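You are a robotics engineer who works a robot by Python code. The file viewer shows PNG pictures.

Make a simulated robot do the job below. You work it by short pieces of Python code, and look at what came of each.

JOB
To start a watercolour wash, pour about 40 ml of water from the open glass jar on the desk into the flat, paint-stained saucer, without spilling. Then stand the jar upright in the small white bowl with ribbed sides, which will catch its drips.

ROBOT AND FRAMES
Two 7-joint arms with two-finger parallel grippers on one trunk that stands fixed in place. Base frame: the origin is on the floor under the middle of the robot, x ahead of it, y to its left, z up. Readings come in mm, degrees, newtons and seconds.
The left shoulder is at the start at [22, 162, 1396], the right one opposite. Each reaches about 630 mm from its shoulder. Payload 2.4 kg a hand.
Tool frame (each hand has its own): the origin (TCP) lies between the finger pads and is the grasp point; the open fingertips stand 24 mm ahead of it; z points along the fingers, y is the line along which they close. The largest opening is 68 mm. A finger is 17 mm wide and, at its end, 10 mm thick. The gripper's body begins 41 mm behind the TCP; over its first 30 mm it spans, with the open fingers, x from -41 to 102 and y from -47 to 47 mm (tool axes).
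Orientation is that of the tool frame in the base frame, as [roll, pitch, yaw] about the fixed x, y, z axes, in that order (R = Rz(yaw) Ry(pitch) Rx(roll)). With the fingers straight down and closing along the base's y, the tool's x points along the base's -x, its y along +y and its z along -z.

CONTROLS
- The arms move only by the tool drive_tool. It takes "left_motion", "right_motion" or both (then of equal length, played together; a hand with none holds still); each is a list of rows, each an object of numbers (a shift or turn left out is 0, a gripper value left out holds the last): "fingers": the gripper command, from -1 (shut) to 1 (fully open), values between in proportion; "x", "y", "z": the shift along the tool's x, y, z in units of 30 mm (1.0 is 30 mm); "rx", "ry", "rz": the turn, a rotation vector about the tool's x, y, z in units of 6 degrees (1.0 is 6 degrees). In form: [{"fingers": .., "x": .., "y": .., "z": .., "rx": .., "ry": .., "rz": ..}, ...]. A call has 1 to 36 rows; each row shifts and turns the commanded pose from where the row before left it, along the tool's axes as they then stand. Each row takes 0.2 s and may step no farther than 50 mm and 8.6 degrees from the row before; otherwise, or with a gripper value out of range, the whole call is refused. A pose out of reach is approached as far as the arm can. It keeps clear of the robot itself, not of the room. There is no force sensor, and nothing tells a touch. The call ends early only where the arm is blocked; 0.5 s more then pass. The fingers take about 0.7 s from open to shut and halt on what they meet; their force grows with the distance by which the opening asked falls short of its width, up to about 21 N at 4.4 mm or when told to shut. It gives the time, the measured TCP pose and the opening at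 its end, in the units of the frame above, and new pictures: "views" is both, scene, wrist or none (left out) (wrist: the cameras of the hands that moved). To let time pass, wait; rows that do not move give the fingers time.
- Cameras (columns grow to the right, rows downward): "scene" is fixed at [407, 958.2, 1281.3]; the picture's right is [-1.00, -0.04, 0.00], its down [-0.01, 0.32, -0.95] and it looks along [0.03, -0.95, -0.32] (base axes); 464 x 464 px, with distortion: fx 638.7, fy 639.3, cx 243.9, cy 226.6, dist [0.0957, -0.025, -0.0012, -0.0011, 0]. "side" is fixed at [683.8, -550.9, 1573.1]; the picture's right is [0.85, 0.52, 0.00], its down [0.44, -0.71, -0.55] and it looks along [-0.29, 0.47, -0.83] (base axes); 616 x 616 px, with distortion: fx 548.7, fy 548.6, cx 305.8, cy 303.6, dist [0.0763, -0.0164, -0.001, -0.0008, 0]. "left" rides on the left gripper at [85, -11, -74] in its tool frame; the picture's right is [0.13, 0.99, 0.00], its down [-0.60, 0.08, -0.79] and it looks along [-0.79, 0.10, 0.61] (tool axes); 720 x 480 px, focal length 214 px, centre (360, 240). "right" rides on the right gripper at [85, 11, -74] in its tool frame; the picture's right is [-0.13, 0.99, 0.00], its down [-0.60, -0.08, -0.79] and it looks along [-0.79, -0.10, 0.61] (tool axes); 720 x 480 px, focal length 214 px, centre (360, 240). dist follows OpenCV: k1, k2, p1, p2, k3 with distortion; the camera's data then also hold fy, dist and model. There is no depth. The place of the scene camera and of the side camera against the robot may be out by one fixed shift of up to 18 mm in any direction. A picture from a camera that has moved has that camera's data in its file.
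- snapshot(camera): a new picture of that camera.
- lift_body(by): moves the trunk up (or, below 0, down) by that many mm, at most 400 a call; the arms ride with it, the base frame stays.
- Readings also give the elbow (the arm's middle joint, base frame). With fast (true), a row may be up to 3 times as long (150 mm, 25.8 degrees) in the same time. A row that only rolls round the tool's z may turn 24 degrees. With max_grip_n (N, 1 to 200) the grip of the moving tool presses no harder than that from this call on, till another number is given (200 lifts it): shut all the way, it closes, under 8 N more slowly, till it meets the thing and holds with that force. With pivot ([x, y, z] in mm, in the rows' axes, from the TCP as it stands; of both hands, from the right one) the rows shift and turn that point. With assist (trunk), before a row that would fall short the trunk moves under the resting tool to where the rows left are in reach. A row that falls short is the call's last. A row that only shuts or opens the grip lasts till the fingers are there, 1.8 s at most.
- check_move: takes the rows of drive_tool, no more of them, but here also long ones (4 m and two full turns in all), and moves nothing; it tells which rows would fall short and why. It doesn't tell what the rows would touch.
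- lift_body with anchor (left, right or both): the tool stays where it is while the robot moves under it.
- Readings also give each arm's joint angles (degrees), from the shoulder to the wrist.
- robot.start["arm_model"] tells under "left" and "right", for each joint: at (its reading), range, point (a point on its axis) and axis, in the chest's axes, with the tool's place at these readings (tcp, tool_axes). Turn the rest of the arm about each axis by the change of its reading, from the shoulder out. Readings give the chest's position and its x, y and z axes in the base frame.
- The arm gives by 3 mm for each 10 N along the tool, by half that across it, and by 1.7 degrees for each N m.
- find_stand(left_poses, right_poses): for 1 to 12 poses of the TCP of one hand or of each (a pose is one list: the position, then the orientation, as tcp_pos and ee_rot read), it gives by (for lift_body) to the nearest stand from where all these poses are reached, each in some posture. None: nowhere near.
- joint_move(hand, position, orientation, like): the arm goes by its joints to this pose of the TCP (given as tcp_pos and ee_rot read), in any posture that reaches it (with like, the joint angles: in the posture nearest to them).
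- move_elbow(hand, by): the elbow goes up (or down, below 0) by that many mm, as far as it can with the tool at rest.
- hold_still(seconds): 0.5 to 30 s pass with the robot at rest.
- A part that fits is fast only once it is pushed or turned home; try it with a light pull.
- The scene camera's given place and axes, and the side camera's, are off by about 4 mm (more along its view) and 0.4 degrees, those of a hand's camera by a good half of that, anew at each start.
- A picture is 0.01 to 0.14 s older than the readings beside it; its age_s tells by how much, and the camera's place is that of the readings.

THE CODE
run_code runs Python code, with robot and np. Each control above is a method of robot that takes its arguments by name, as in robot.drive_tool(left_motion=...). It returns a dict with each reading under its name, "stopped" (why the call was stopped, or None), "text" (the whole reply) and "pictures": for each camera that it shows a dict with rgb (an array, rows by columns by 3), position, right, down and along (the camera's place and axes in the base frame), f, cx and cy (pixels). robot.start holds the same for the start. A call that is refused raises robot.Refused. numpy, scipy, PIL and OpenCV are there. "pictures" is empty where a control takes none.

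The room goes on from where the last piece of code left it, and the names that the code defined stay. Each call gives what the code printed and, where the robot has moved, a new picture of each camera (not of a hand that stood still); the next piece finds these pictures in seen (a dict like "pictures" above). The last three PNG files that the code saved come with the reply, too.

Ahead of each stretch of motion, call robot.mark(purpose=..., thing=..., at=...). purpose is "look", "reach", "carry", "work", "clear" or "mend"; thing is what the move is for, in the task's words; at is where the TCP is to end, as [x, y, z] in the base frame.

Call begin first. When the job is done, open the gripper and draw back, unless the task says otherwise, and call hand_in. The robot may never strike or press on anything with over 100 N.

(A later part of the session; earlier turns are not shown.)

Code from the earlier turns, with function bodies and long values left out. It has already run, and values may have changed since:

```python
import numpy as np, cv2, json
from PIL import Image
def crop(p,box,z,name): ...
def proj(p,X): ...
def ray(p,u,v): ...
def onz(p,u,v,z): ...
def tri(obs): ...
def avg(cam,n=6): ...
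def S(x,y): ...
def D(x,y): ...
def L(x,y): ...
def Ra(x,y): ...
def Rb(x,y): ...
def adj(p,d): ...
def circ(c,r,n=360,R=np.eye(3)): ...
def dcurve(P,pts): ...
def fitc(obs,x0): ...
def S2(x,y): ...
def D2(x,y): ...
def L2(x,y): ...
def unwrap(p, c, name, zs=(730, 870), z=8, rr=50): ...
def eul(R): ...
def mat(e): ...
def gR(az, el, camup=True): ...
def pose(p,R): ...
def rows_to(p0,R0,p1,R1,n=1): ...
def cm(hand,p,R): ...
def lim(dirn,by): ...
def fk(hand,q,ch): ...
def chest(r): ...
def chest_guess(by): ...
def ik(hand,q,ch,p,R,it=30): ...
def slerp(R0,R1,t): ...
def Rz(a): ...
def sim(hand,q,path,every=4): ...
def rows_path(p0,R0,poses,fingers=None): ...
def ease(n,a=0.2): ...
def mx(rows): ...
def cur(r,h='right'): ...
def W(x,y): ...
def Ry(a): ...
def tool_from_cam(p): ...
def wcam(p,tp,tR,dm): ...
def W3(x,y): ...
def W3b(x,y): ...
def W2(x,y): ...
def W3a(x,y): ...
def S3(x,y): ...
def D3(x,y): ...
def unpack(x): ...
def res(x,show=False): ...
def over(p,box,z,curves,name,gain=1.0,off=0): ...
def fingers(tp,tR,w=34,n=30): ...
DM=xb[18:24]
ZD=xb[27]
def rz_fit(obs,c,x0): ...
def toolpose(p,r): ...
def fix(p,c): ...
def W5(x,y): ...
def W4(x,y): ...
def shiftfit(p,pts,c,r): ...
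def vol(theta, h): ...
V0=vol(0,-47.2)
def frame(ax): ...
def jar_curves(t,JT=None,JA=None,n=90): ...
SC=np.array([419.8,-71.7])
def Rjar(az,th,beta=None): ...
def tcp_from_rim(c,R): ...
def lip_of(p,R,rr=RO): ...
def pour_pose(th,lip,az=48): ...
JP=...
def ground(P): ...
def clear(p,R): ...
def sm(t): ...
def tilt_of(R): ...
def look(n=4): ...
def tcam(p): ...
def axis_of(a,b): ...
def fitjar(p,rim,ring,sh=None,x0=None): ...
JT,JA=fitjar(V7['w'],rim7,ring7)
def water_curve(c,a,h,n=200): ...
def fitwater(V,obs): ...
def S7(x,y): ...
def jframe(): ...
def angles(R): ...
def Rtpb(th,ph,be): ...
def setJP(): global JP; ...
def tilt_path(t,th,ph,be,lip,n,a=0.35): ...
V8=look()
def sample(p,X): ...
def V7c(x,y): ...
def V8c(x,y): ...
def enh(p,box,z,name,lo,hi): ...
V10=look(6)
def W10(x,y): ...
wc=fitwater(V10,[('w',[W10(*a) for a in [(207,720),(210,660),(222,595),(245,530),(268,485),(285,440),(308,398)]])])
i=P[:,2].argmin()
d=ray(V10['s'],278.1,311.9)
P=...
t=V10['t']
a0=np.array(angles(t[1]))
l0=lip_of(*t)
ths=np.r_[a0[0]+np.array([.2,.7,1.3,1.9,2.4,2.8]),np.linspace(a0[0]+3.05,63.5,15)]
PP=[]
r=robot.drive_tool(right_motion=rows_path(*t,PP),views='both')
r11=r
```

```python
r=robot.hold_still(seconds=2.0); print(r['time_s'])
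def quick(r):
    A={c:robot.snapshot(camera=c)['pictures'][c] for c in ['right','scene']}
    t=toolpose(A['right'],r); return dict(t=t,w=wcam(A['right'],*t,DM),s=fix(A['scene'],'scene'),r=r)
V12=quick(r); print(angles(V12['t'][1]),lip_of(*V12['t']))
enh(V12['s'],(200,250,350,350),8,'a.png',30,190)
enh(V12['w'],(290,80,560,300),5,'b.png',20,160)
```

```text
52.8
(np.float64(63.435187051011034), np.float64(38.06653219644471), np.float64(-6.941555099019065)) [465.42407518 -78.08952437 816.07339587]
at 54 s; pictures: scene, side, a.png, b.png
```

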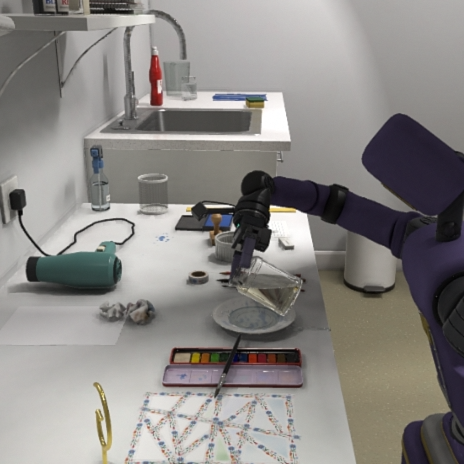

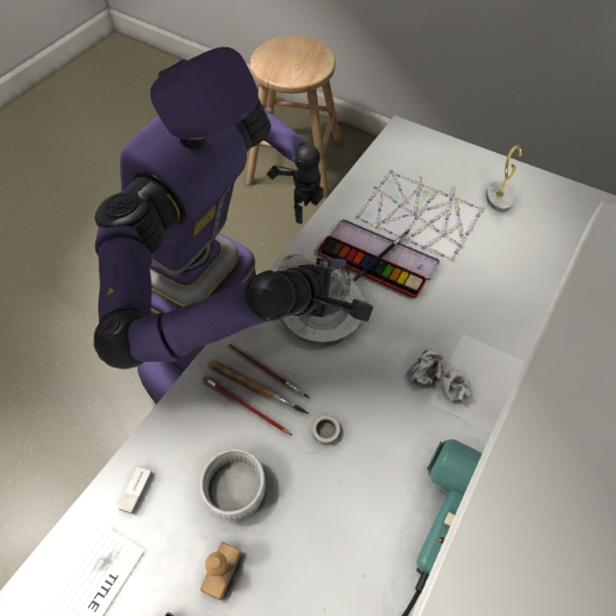

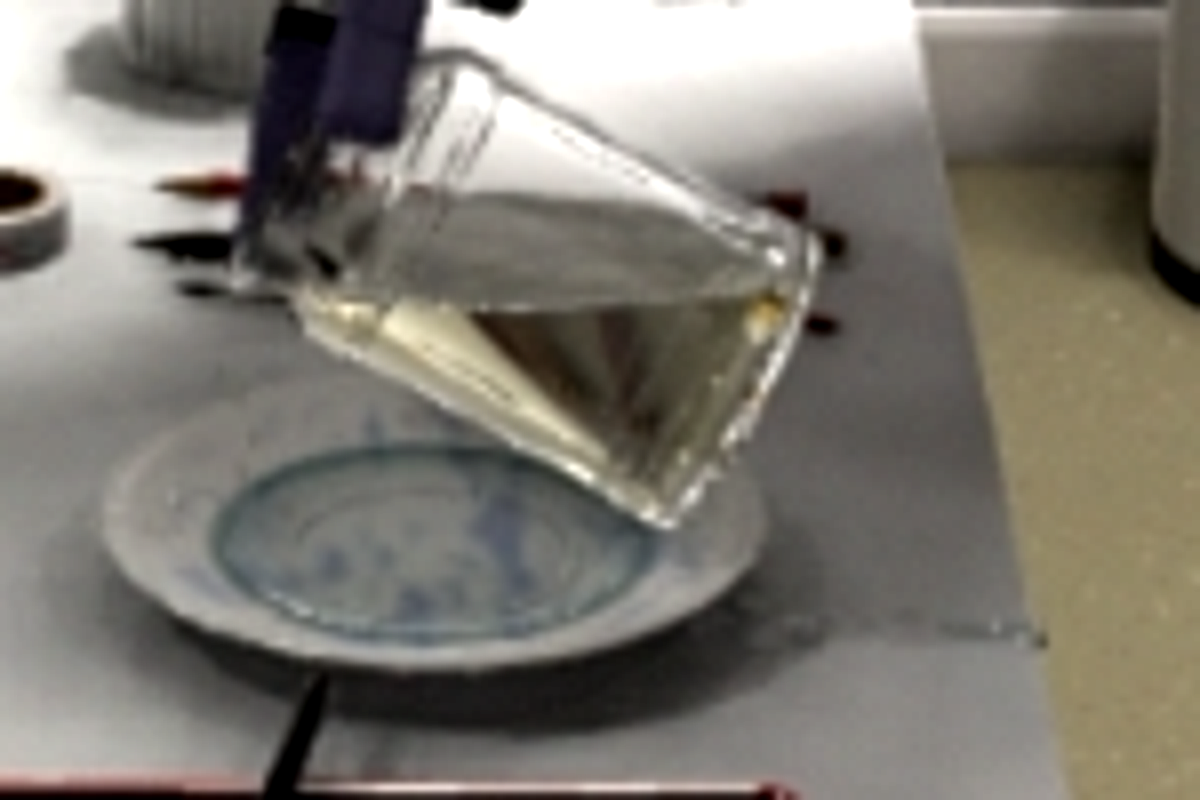

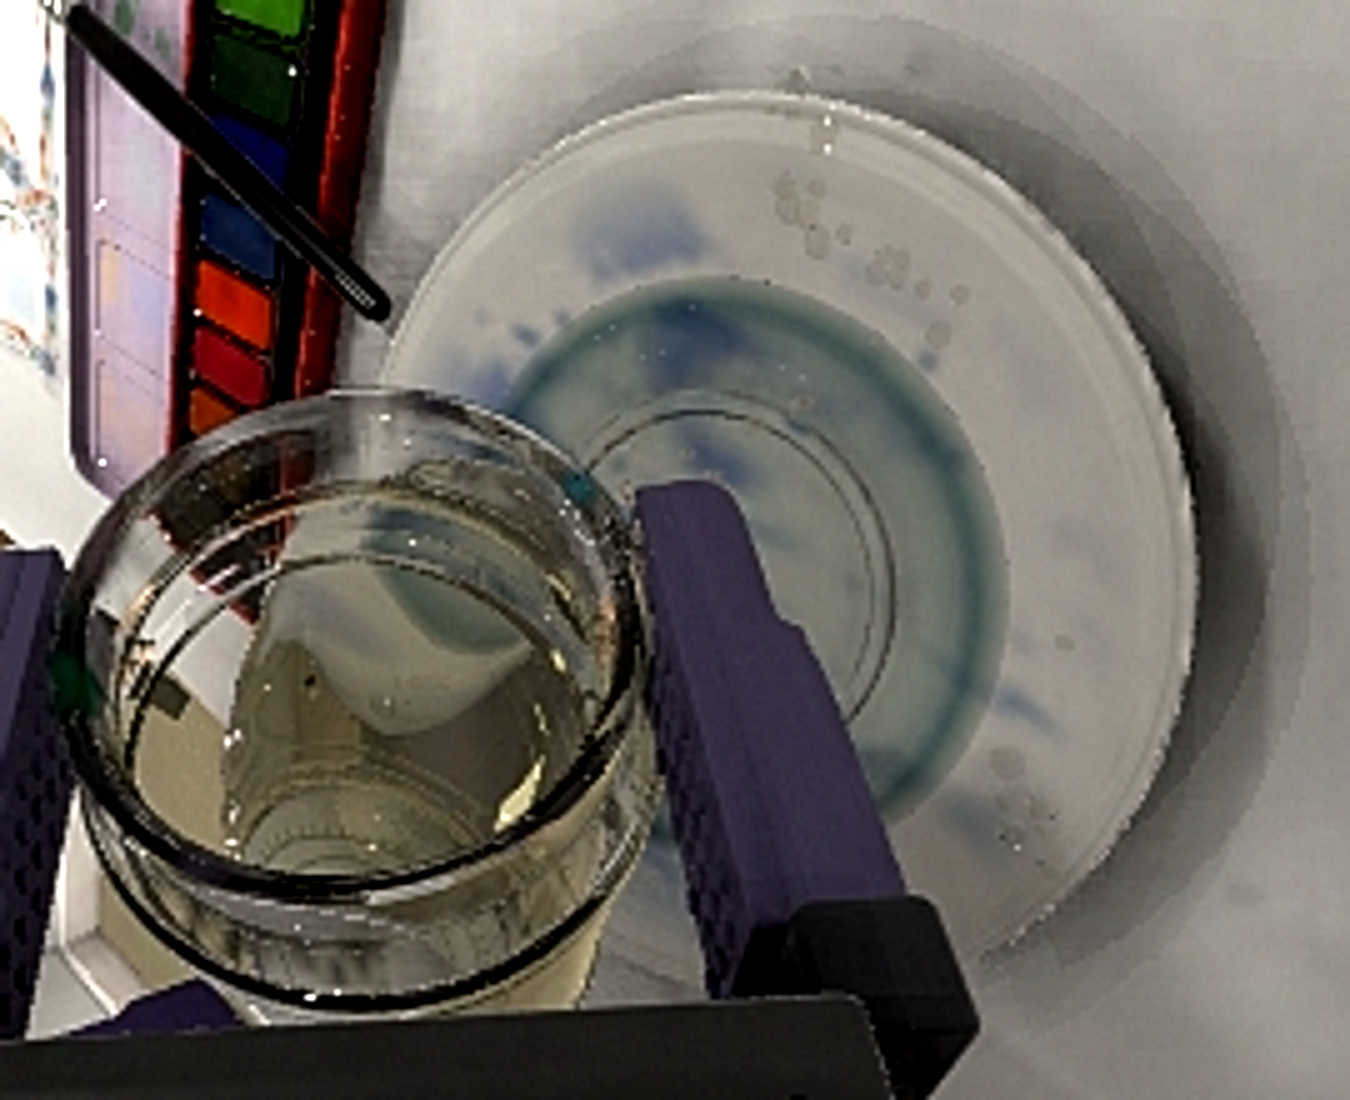

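```python
def W12(x,y): return (290+x/5,80+y/5)
def S12(x,y): return (200+x/8,250+y/8)
rimw=[W12(*a) for a in [(385,360),(470,215),(600,120),(750,90),(900,120),(1040,220),(1150,385),(1198,570),(1170,740),(1100,868),(990,955)]]
poolw=[W12(*a) for a in [(505,400),(560,335),(630,292),(720,275),(820,300),(910,365),(980,470),(1008,590),(990,700),(950,770),(895,820)]]
pools=[S12(*a) for a in [(210,545),(250,478),(330,450),(430,443),(665,545),(630,600),(540,635),(430,645),(320,628),(240,590)]]
d,e=shiftfit(V12['w'],rimw,np.r_[SC,759.4],75.0); print(d.round(1),e.round(1)); qw=dict(V12['w']); qw['position']=qw['position']-d
print('wrist+scene',fitc([(qw,poolw),(V12['s'],pools)],[420,-72,751,51]))
print('scene',rz_fit([(V12['s'],pools)],SC,[751,51]),'wrist',rz_fit([(qw,poolw)],SC,[751,51]))
SR=np.array([0,30,34,40.25,45.75,51.75,58.75,70]);SZ=np.array([745.4,745.45,746.3,747.8,749.5,751.4,753.8,758])
def poolV(rp_):
    rs=np.arange(0.05,rp_,0.1); return (2*np.pi*rs*np.clip(np.interp(rp_,SR,SZ)-np.interp(rs,SR,SZ),0,99)).sum()*0.1/1000
print([(k,round(poolV(k),1)) for k in range(48,58)])
fitwater(V12,[('w',[W12(*a) for a in [(222,830),(224,770),(232,700),(250,640),(266,590),(283,530)]])])
V11=dict(t=toolpose(r11['pictures']['right'],r11)); V11['w']=wcam(r11['pictures']['right'],*V11['t'],DM)
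fitwater(V11,[('w',[W12(*a) for a in [(220,830),(222,770),(232,690),(250,630),(264,585),(280,530)]])])
Image.fromarray(np.hstack([enh(V['w'],(315,165,385,265),7,None,20,150) for V in (V8,V11,V12)])).save('a.png')
```

```text
[ 2.2 -1.   1.1] [-0.7 -0.4  0.3  0.6  0.8 -0.6 -1.2  0.3  0.1  0.6 -0.2]
wrist+scene (array([419.9, -71.9, 751.2,  51.5]), array([-0.3, -0.3,  0.2,  0.7,  0.3, -0.2, -0.2,  0.3,  0.3, -0.1, -0.7, -0.7,  0.2,  0. , -0.3,  0.9,  0.4, -0. , -0.2, -0.6, -0.8]))
scene (array([751.65,  51.37]), np.float64(0.8)) wrist (array([750.38,  51.53]), np.float64(0.6))
[(48, np.float64(24.1)), (49, np.float64(26.4)), (50, np.float64(28.9)), (51, np.float64(31.4)), (52, np.float64(34.1)), (53, np.float64(37.1)), (54, np.float64(40.2)), (55, np.float64(43.4)), (56, np.float64(46.7)), (57, np.float64(50.1))]
tilt 63.4 level -22.4 (lip -25.9) poured 14.6 [-0.2  0.1  0.6 -0.2 -0.2  0.1]
tilt 63.4 level -21.8 (lip -25.9) poured 10.7 [-0.1  0.1  0.5 -0.1 -0.1 -0. ]
at 54 s; pictures: a.png
```

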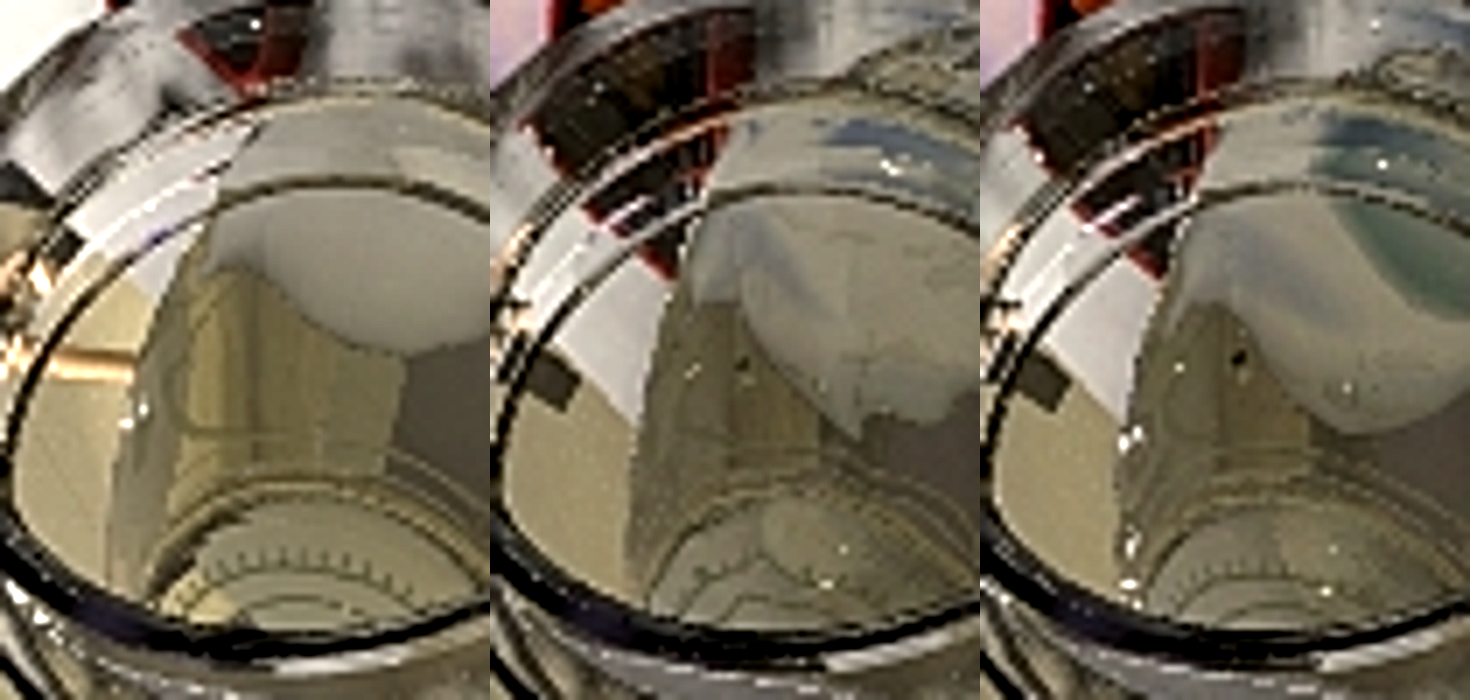

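```python
r=robot.hold_still(seconds=4.0); print(r['time_s'])
V13=quick(r)
enh(V13['s'],(200,250,350,350),8,'a.png',30,190)
enh(V13['w'],(290,80,560,300),5,'b.png',20,160)
```

```text
62.5
at 64 s; pictures: scene, side, a.png, b.png
```

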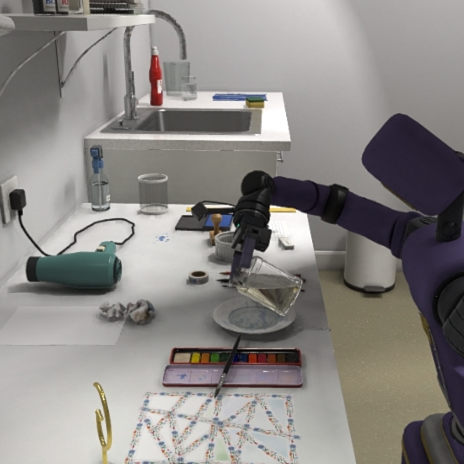

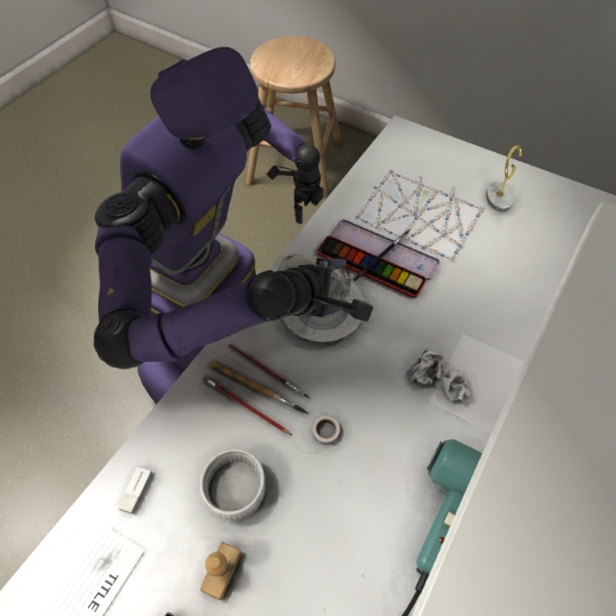

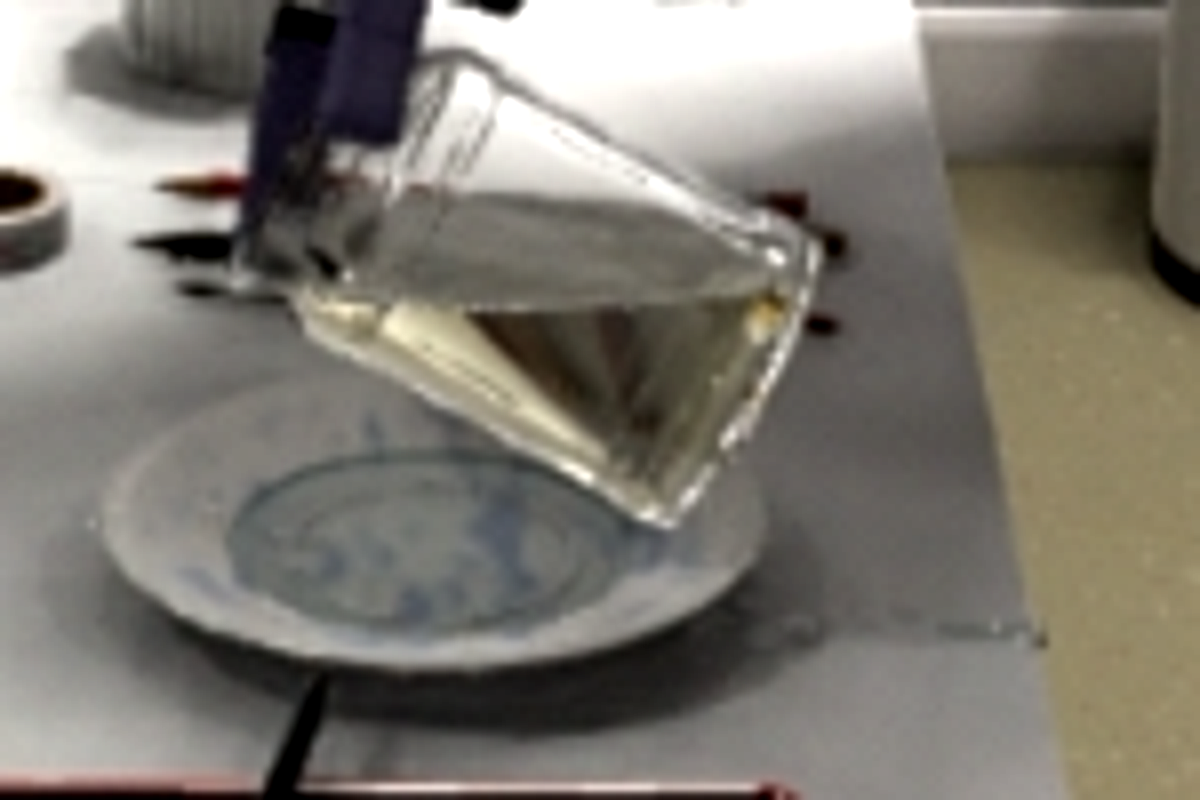

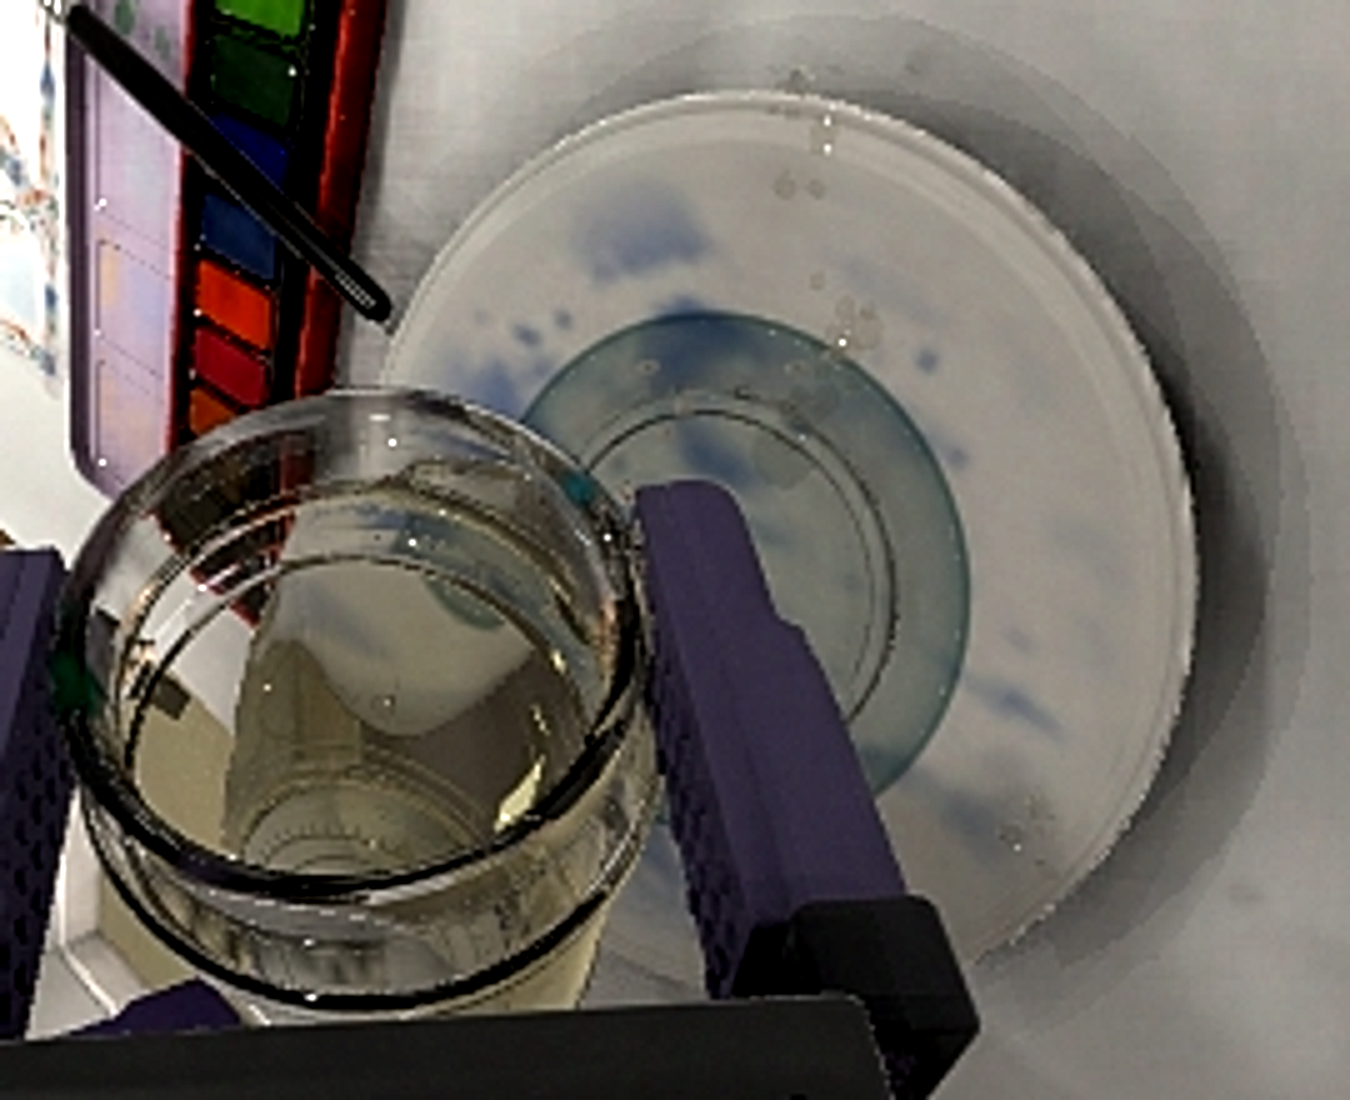

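```python
poolw=[W12(*a) for a in [(520,415),(570,360),(640,320),(710,311),(800,332),(880,392),(945,490),(971,600),(955,690),(915,760),(880,795)]]
pools=[S12(*a) for a in [(230,543),(265,485),(340,456),(430,449),(520,460),(625,580),(540,622),(430,636),(320,618),(255,585)]]
print('wrist+scene',fitc([(qw,poolw),(V13['s'],pools)],[420,-72,751,51]))
print('scene',rz_fit([(V13['s'],pools)],SC,[751,51]),'wrist',rz_fit([(qw,poolw)],SC,[751,51]))
print([(k,round(poolV(k),1)) for k in range(44,49)])
fitwater(V13,[('w',[W12(*a) for a in [(224,830),(226,770),(236,700),(252,640),(268,590),(285,530)]])])
def rect(V,z=5):
    # the picture laid on the upright plane through the jar's axis, about the rim's centre
    t=V['t']; c=t[0]+t[1]@JT; a=t[1]@JA; u=np.array([a[0],a[1],0]);u/=np.linalg.norm(u)
    U,H=np.meshgrid(np.arange(35,-125,-1/z),np.arange(40,-100,-1/z)); X=c+U[...,None]*u+H[...,None]*np.array([0,0,1.])
    uv=(proj(V['s'],X.reshape(-1,3))-0.5).reshape(*U.shape,2).astype(np.float32)
    im=cv2.remap(V['s']['rgb'],uv[...,0],uv[...,1],cv2.INTER_CUBIC); return np.clip((im.astype(float)-30)*1.5,0,255).astype(np.uint8)
def mod(V,h):
    t=V['t']; c=t[0]+t[1]@JT; a=t[1]@JA; F=frame(a)
    return [water_curve(c,a,h,120),np.vstack([circ(c-k*a,r_,60,F) for k,r_ in [(0,31.8),(22.2,36.6),(104,36.5)]])]
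from scipy.optimize import brentq
h8=brentq(lambda h:vol(tilt_of(V8['t'][1]),h)-V0,-50,0); h13=brentq(lambda h:vol(tilt_of(V13['t'][1]),h)-V0+22,-50,0); print(h8,h13)
over(V8['s'],(250,245,340,325),13,mod(V8,h8),'a.png',1.5,30)
over(V13['s'],(222,248,312,328),13,mod(V13,h13),'b.png',1.5,30)
over(V13['w'],(280,145,445,295),7,mod(V13,h13)[:1],'c.png',1.8,20)
```

```text
wrist+scene (array([419.9, -71.9, 751.5,  46.7]), array([-0.1, -0.2,  0.4,  0.3,  0.3, -0.5, -0.3,  0.5,  0.3, -0.1, -0.3, -0.6,  0. ,  0.2, -0.1, -0.2,  0.3, -0.1,  0. , -0.2, -0.4]))
scene (array([751.59,  46.42]), np.float64(0.4)) wrist (array([751.09,  46.77]), np.float64(0.6))
[(44, np.float64(15.8)), (45, np.float64(17.7)), (46, np.float64(19.7)), (47, np.float64(21.9)), (48, np.float64(24.1))]
tilt 63.4 level -22.9 (lip -25.9) poured 18.0 [-0.3  0.   0.1 -0.1 -0.1  0.3]
-26.522501808967007 -23.437884121404597
at 64 s; pictures: a.png, b.png, c.png
```

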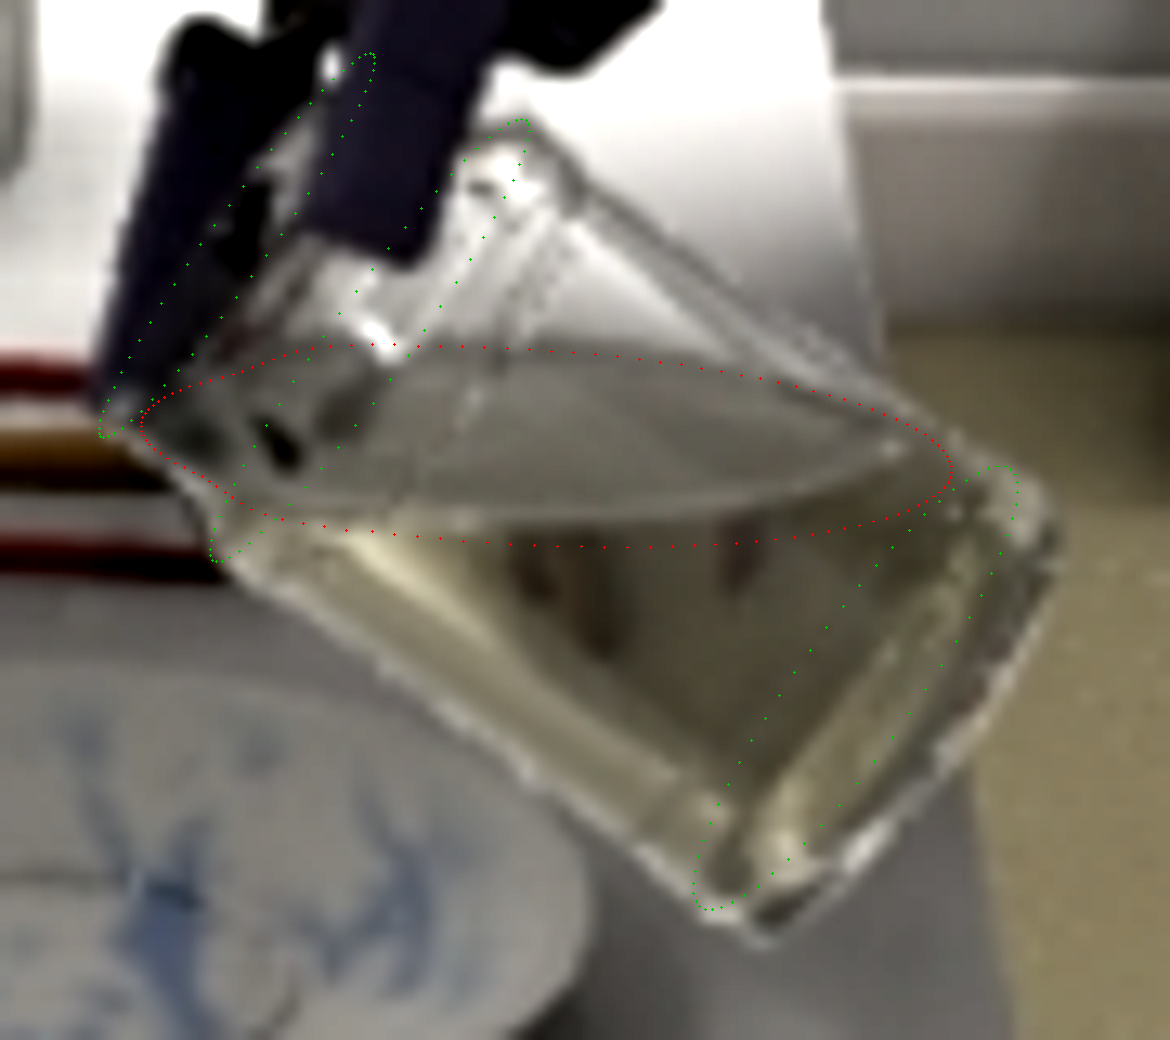

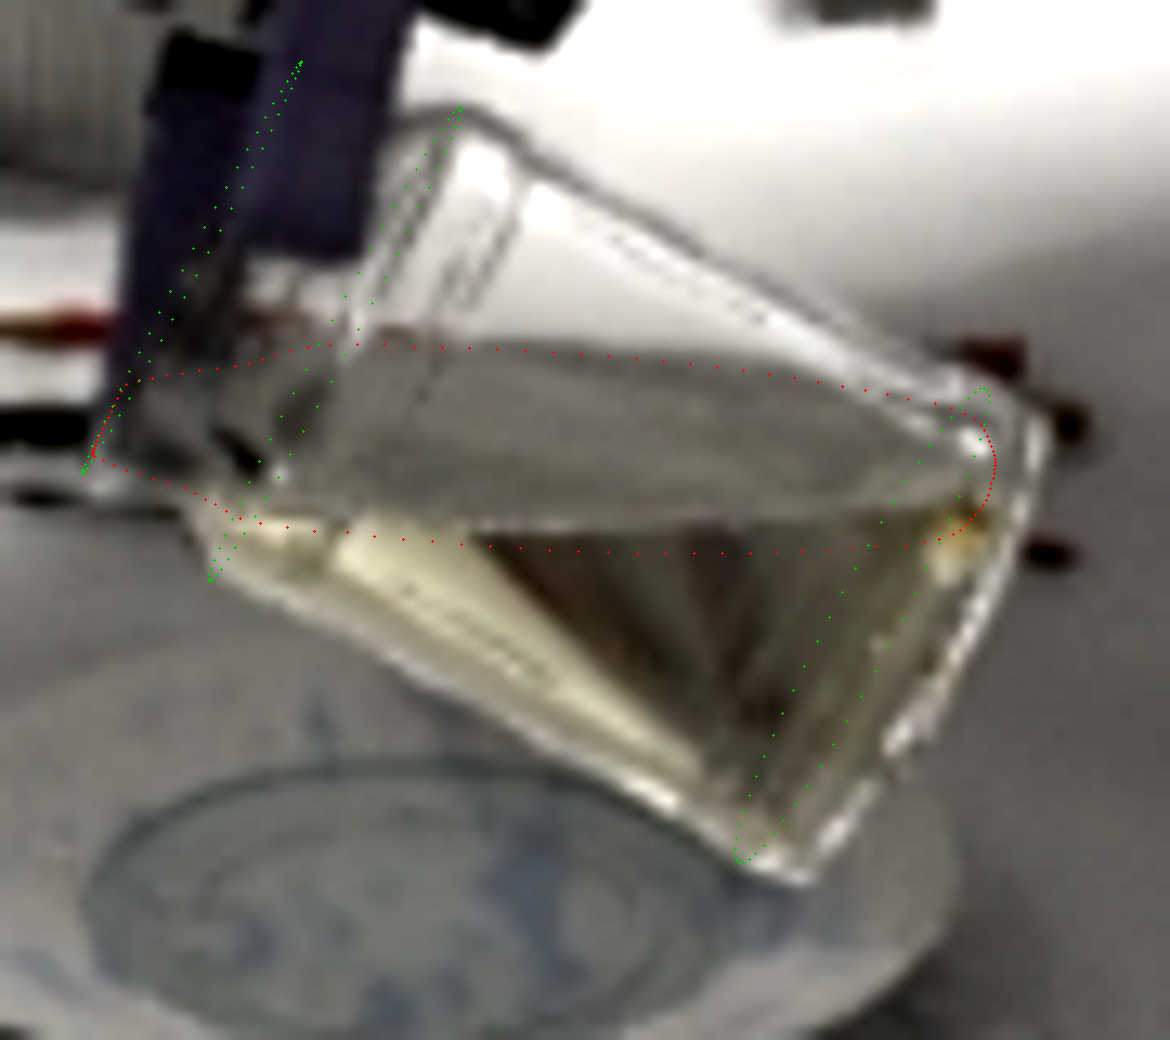

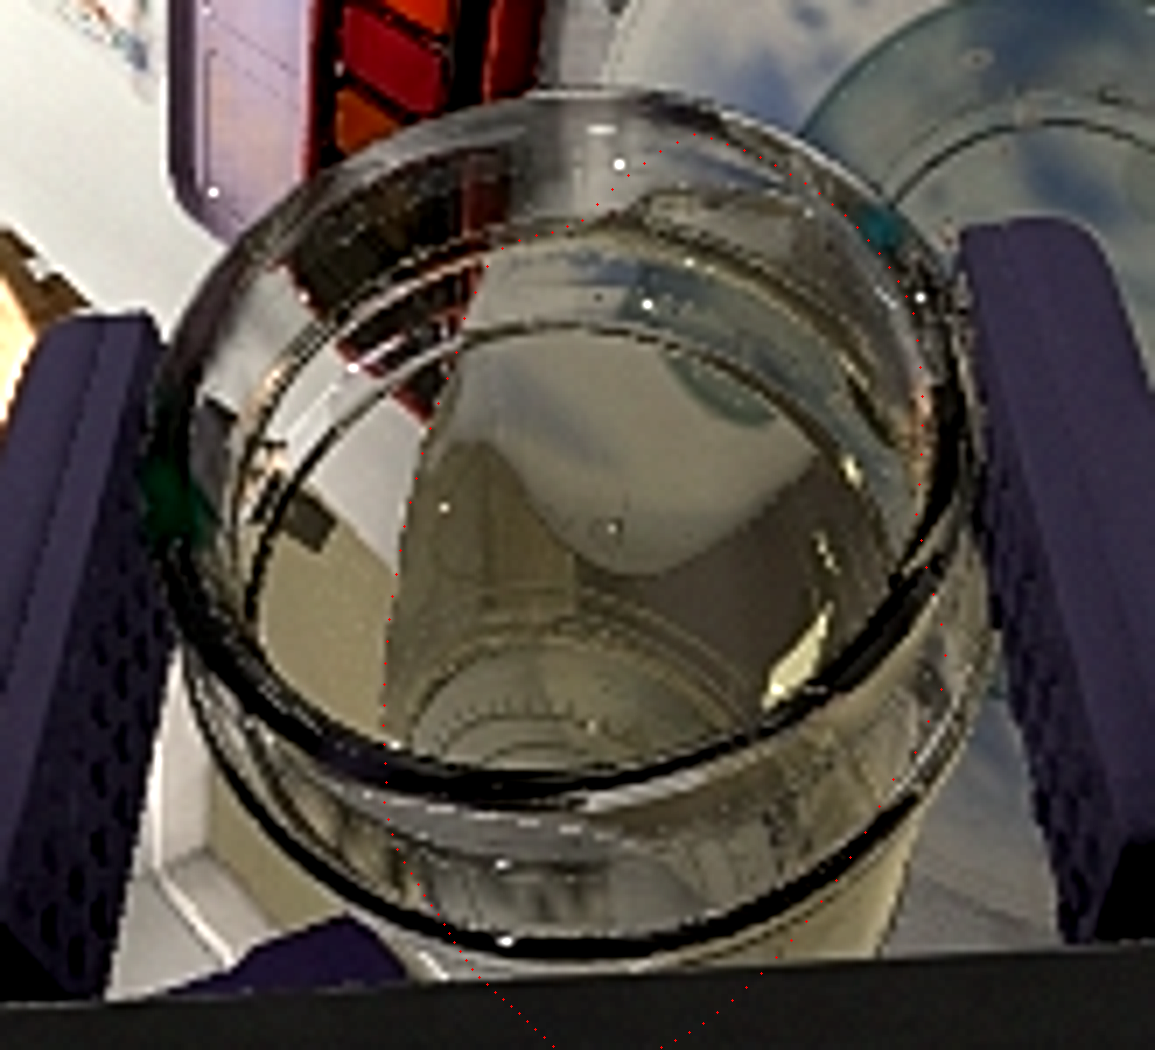

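```python
t=V13['t']; a0=np.array(angles(t[1])); l0=lip_of(*t)
PP=[]
for k in ease(10,0.25):
    R=Rtpb(a0[0]+2.0*k,a0[1],a0[2]); lp=l0+np.array([-1.5,0,-2.5])*k
    PP.append((lp-lip_of(np.zeros(3),R),R))
print([round(clear(*a)) for a in PP])
robot.mark(purpose='work',thing='pour water from the jar into the saucer',at=[float(v) for v in PP[-1][0]])
r=robot.drive_tool(right_motion=rows_path(*t,PP)); print(r['time_s'],r['stopped'])
r=robot.hold_still(seconds=4.0); print(r['time_s'])
V14=quick(r); print(angles(V14['t'][1]),lip_of(*V14['t']))
enh(V14['s'],(200,250,350,350),8,'a.png',30,190)
enh(V14['w'],(290,80,560,300),5,'b.png',20,160)
```

```text
[10, 10, 9, 9, 9, 9, 9, 9, 9, 9]
67.4 None
71.8
(np.float64(65.49056450760817), np.float64(38.19685890879631), np.float64(-6.831903391926601)) [462.91836434 -77.5561461  814.21622955]
at 73 s; pictures: scene, side, a.png, b.png
```

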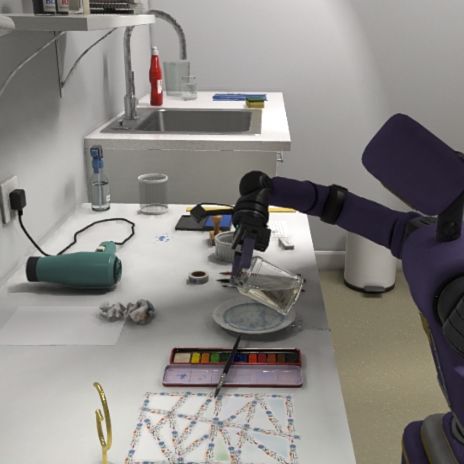

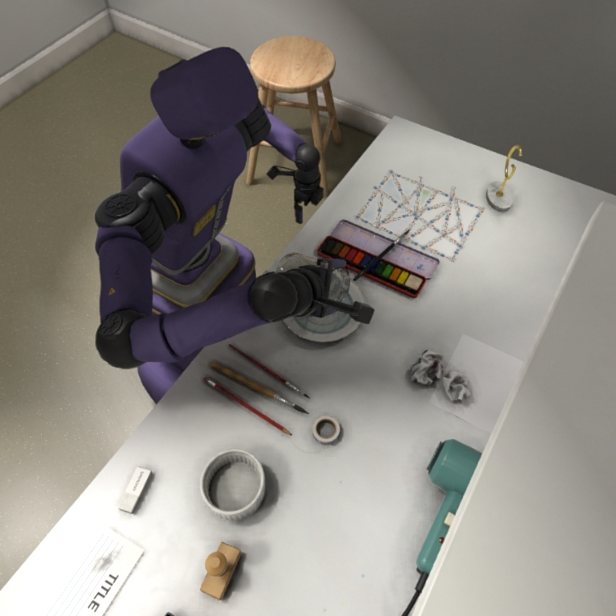

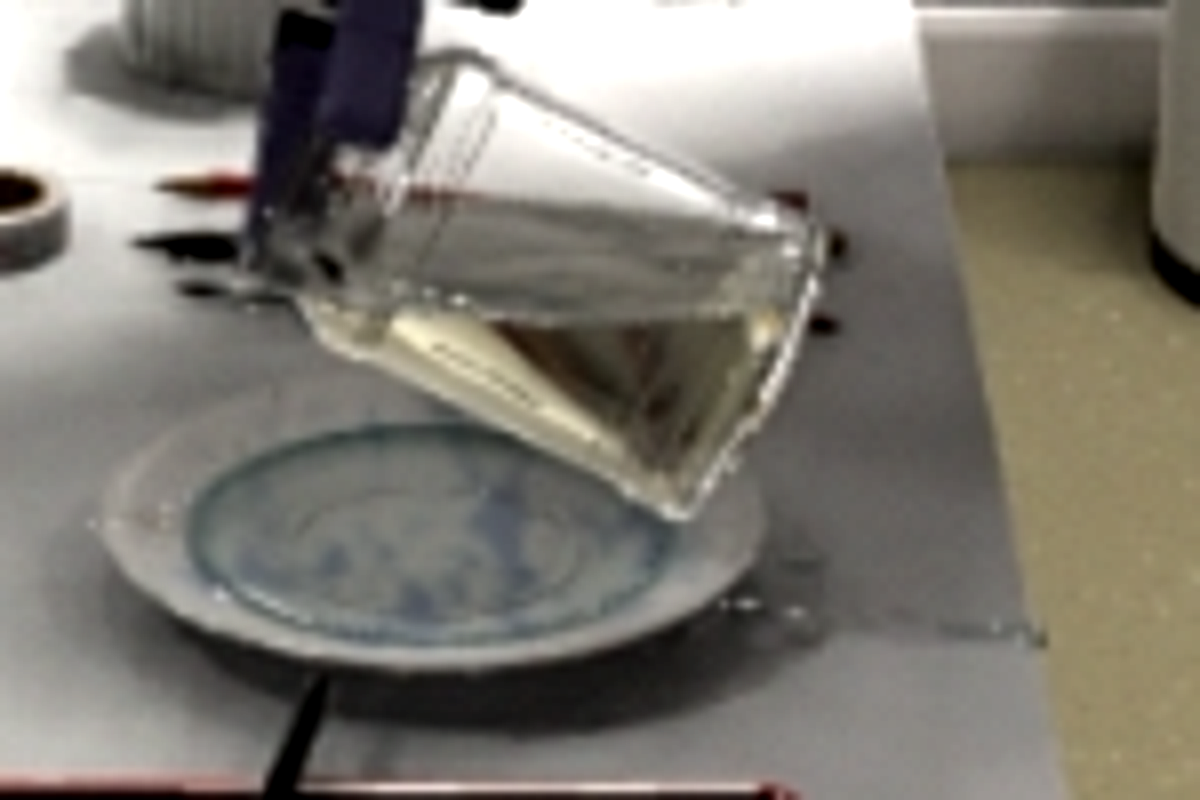

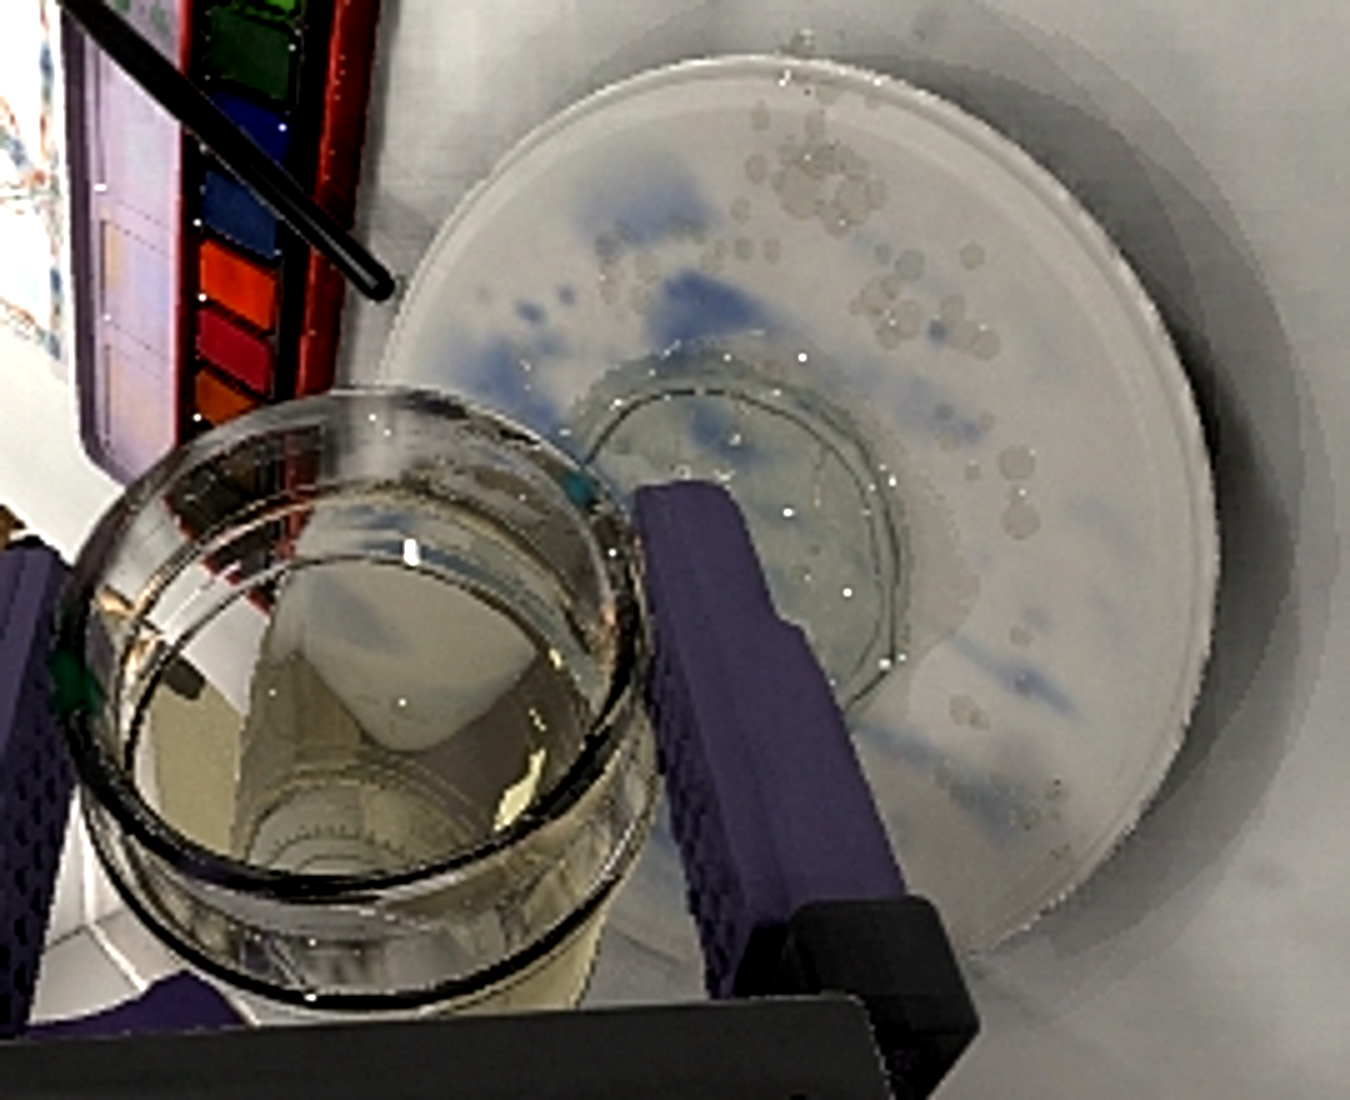

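```python
t=V14['t']; a0=np.array(angles(t[1])); l0=lip_of(*t)
PP=[]
for k,kx in zip(ease(9,0.3),sm((np.arange(1,10)-2)/7)):
    R=Rtpb(a0[0]+(55.4-a0[0])*k,a0[1]+(37-a0[1])*k,a0[2]); lp=l0+np.array([10*kx,0,21*k])
    PP.append((lp-lip_of(np.zeros(3),R),R))
print([round(clear(*a)) for a in PP])
robot.mark(purpose='work',thing='pour water from the jar into the saucer',at=[float(v) for v in PP[-1][0]])
r=robot.drive_tool(right_motion=rows_path(*t,PP)); print(r['time_s'],r['stopped'])
r=robot.hold_still(seconds=3.0); print(r['time_s'])
V15=look(3); print(angles(V15['t'][1]),lip_of(*V15['t']))
enh(V15['s'],(200,250,350,350),8,'a.png',30,190)
enh(V15['w'],(290,90,560,310),5,'b.png',20,160)
enh(V15['d'],(235,235,380,360),8,'c.png',30,190)
```

```text
[10, 11, 12, 13, 15, 18, 20, 21, 22]
76.4 None
79.8
(np.float64(55.497175474975435), np.float64(36.651020544725846), np.float64(-7.078773246572704)) [471.81588038 -79.20092634 835.19133821]
at 86 s; pictures: scene, right, side, a.png, b.png, c.png
```

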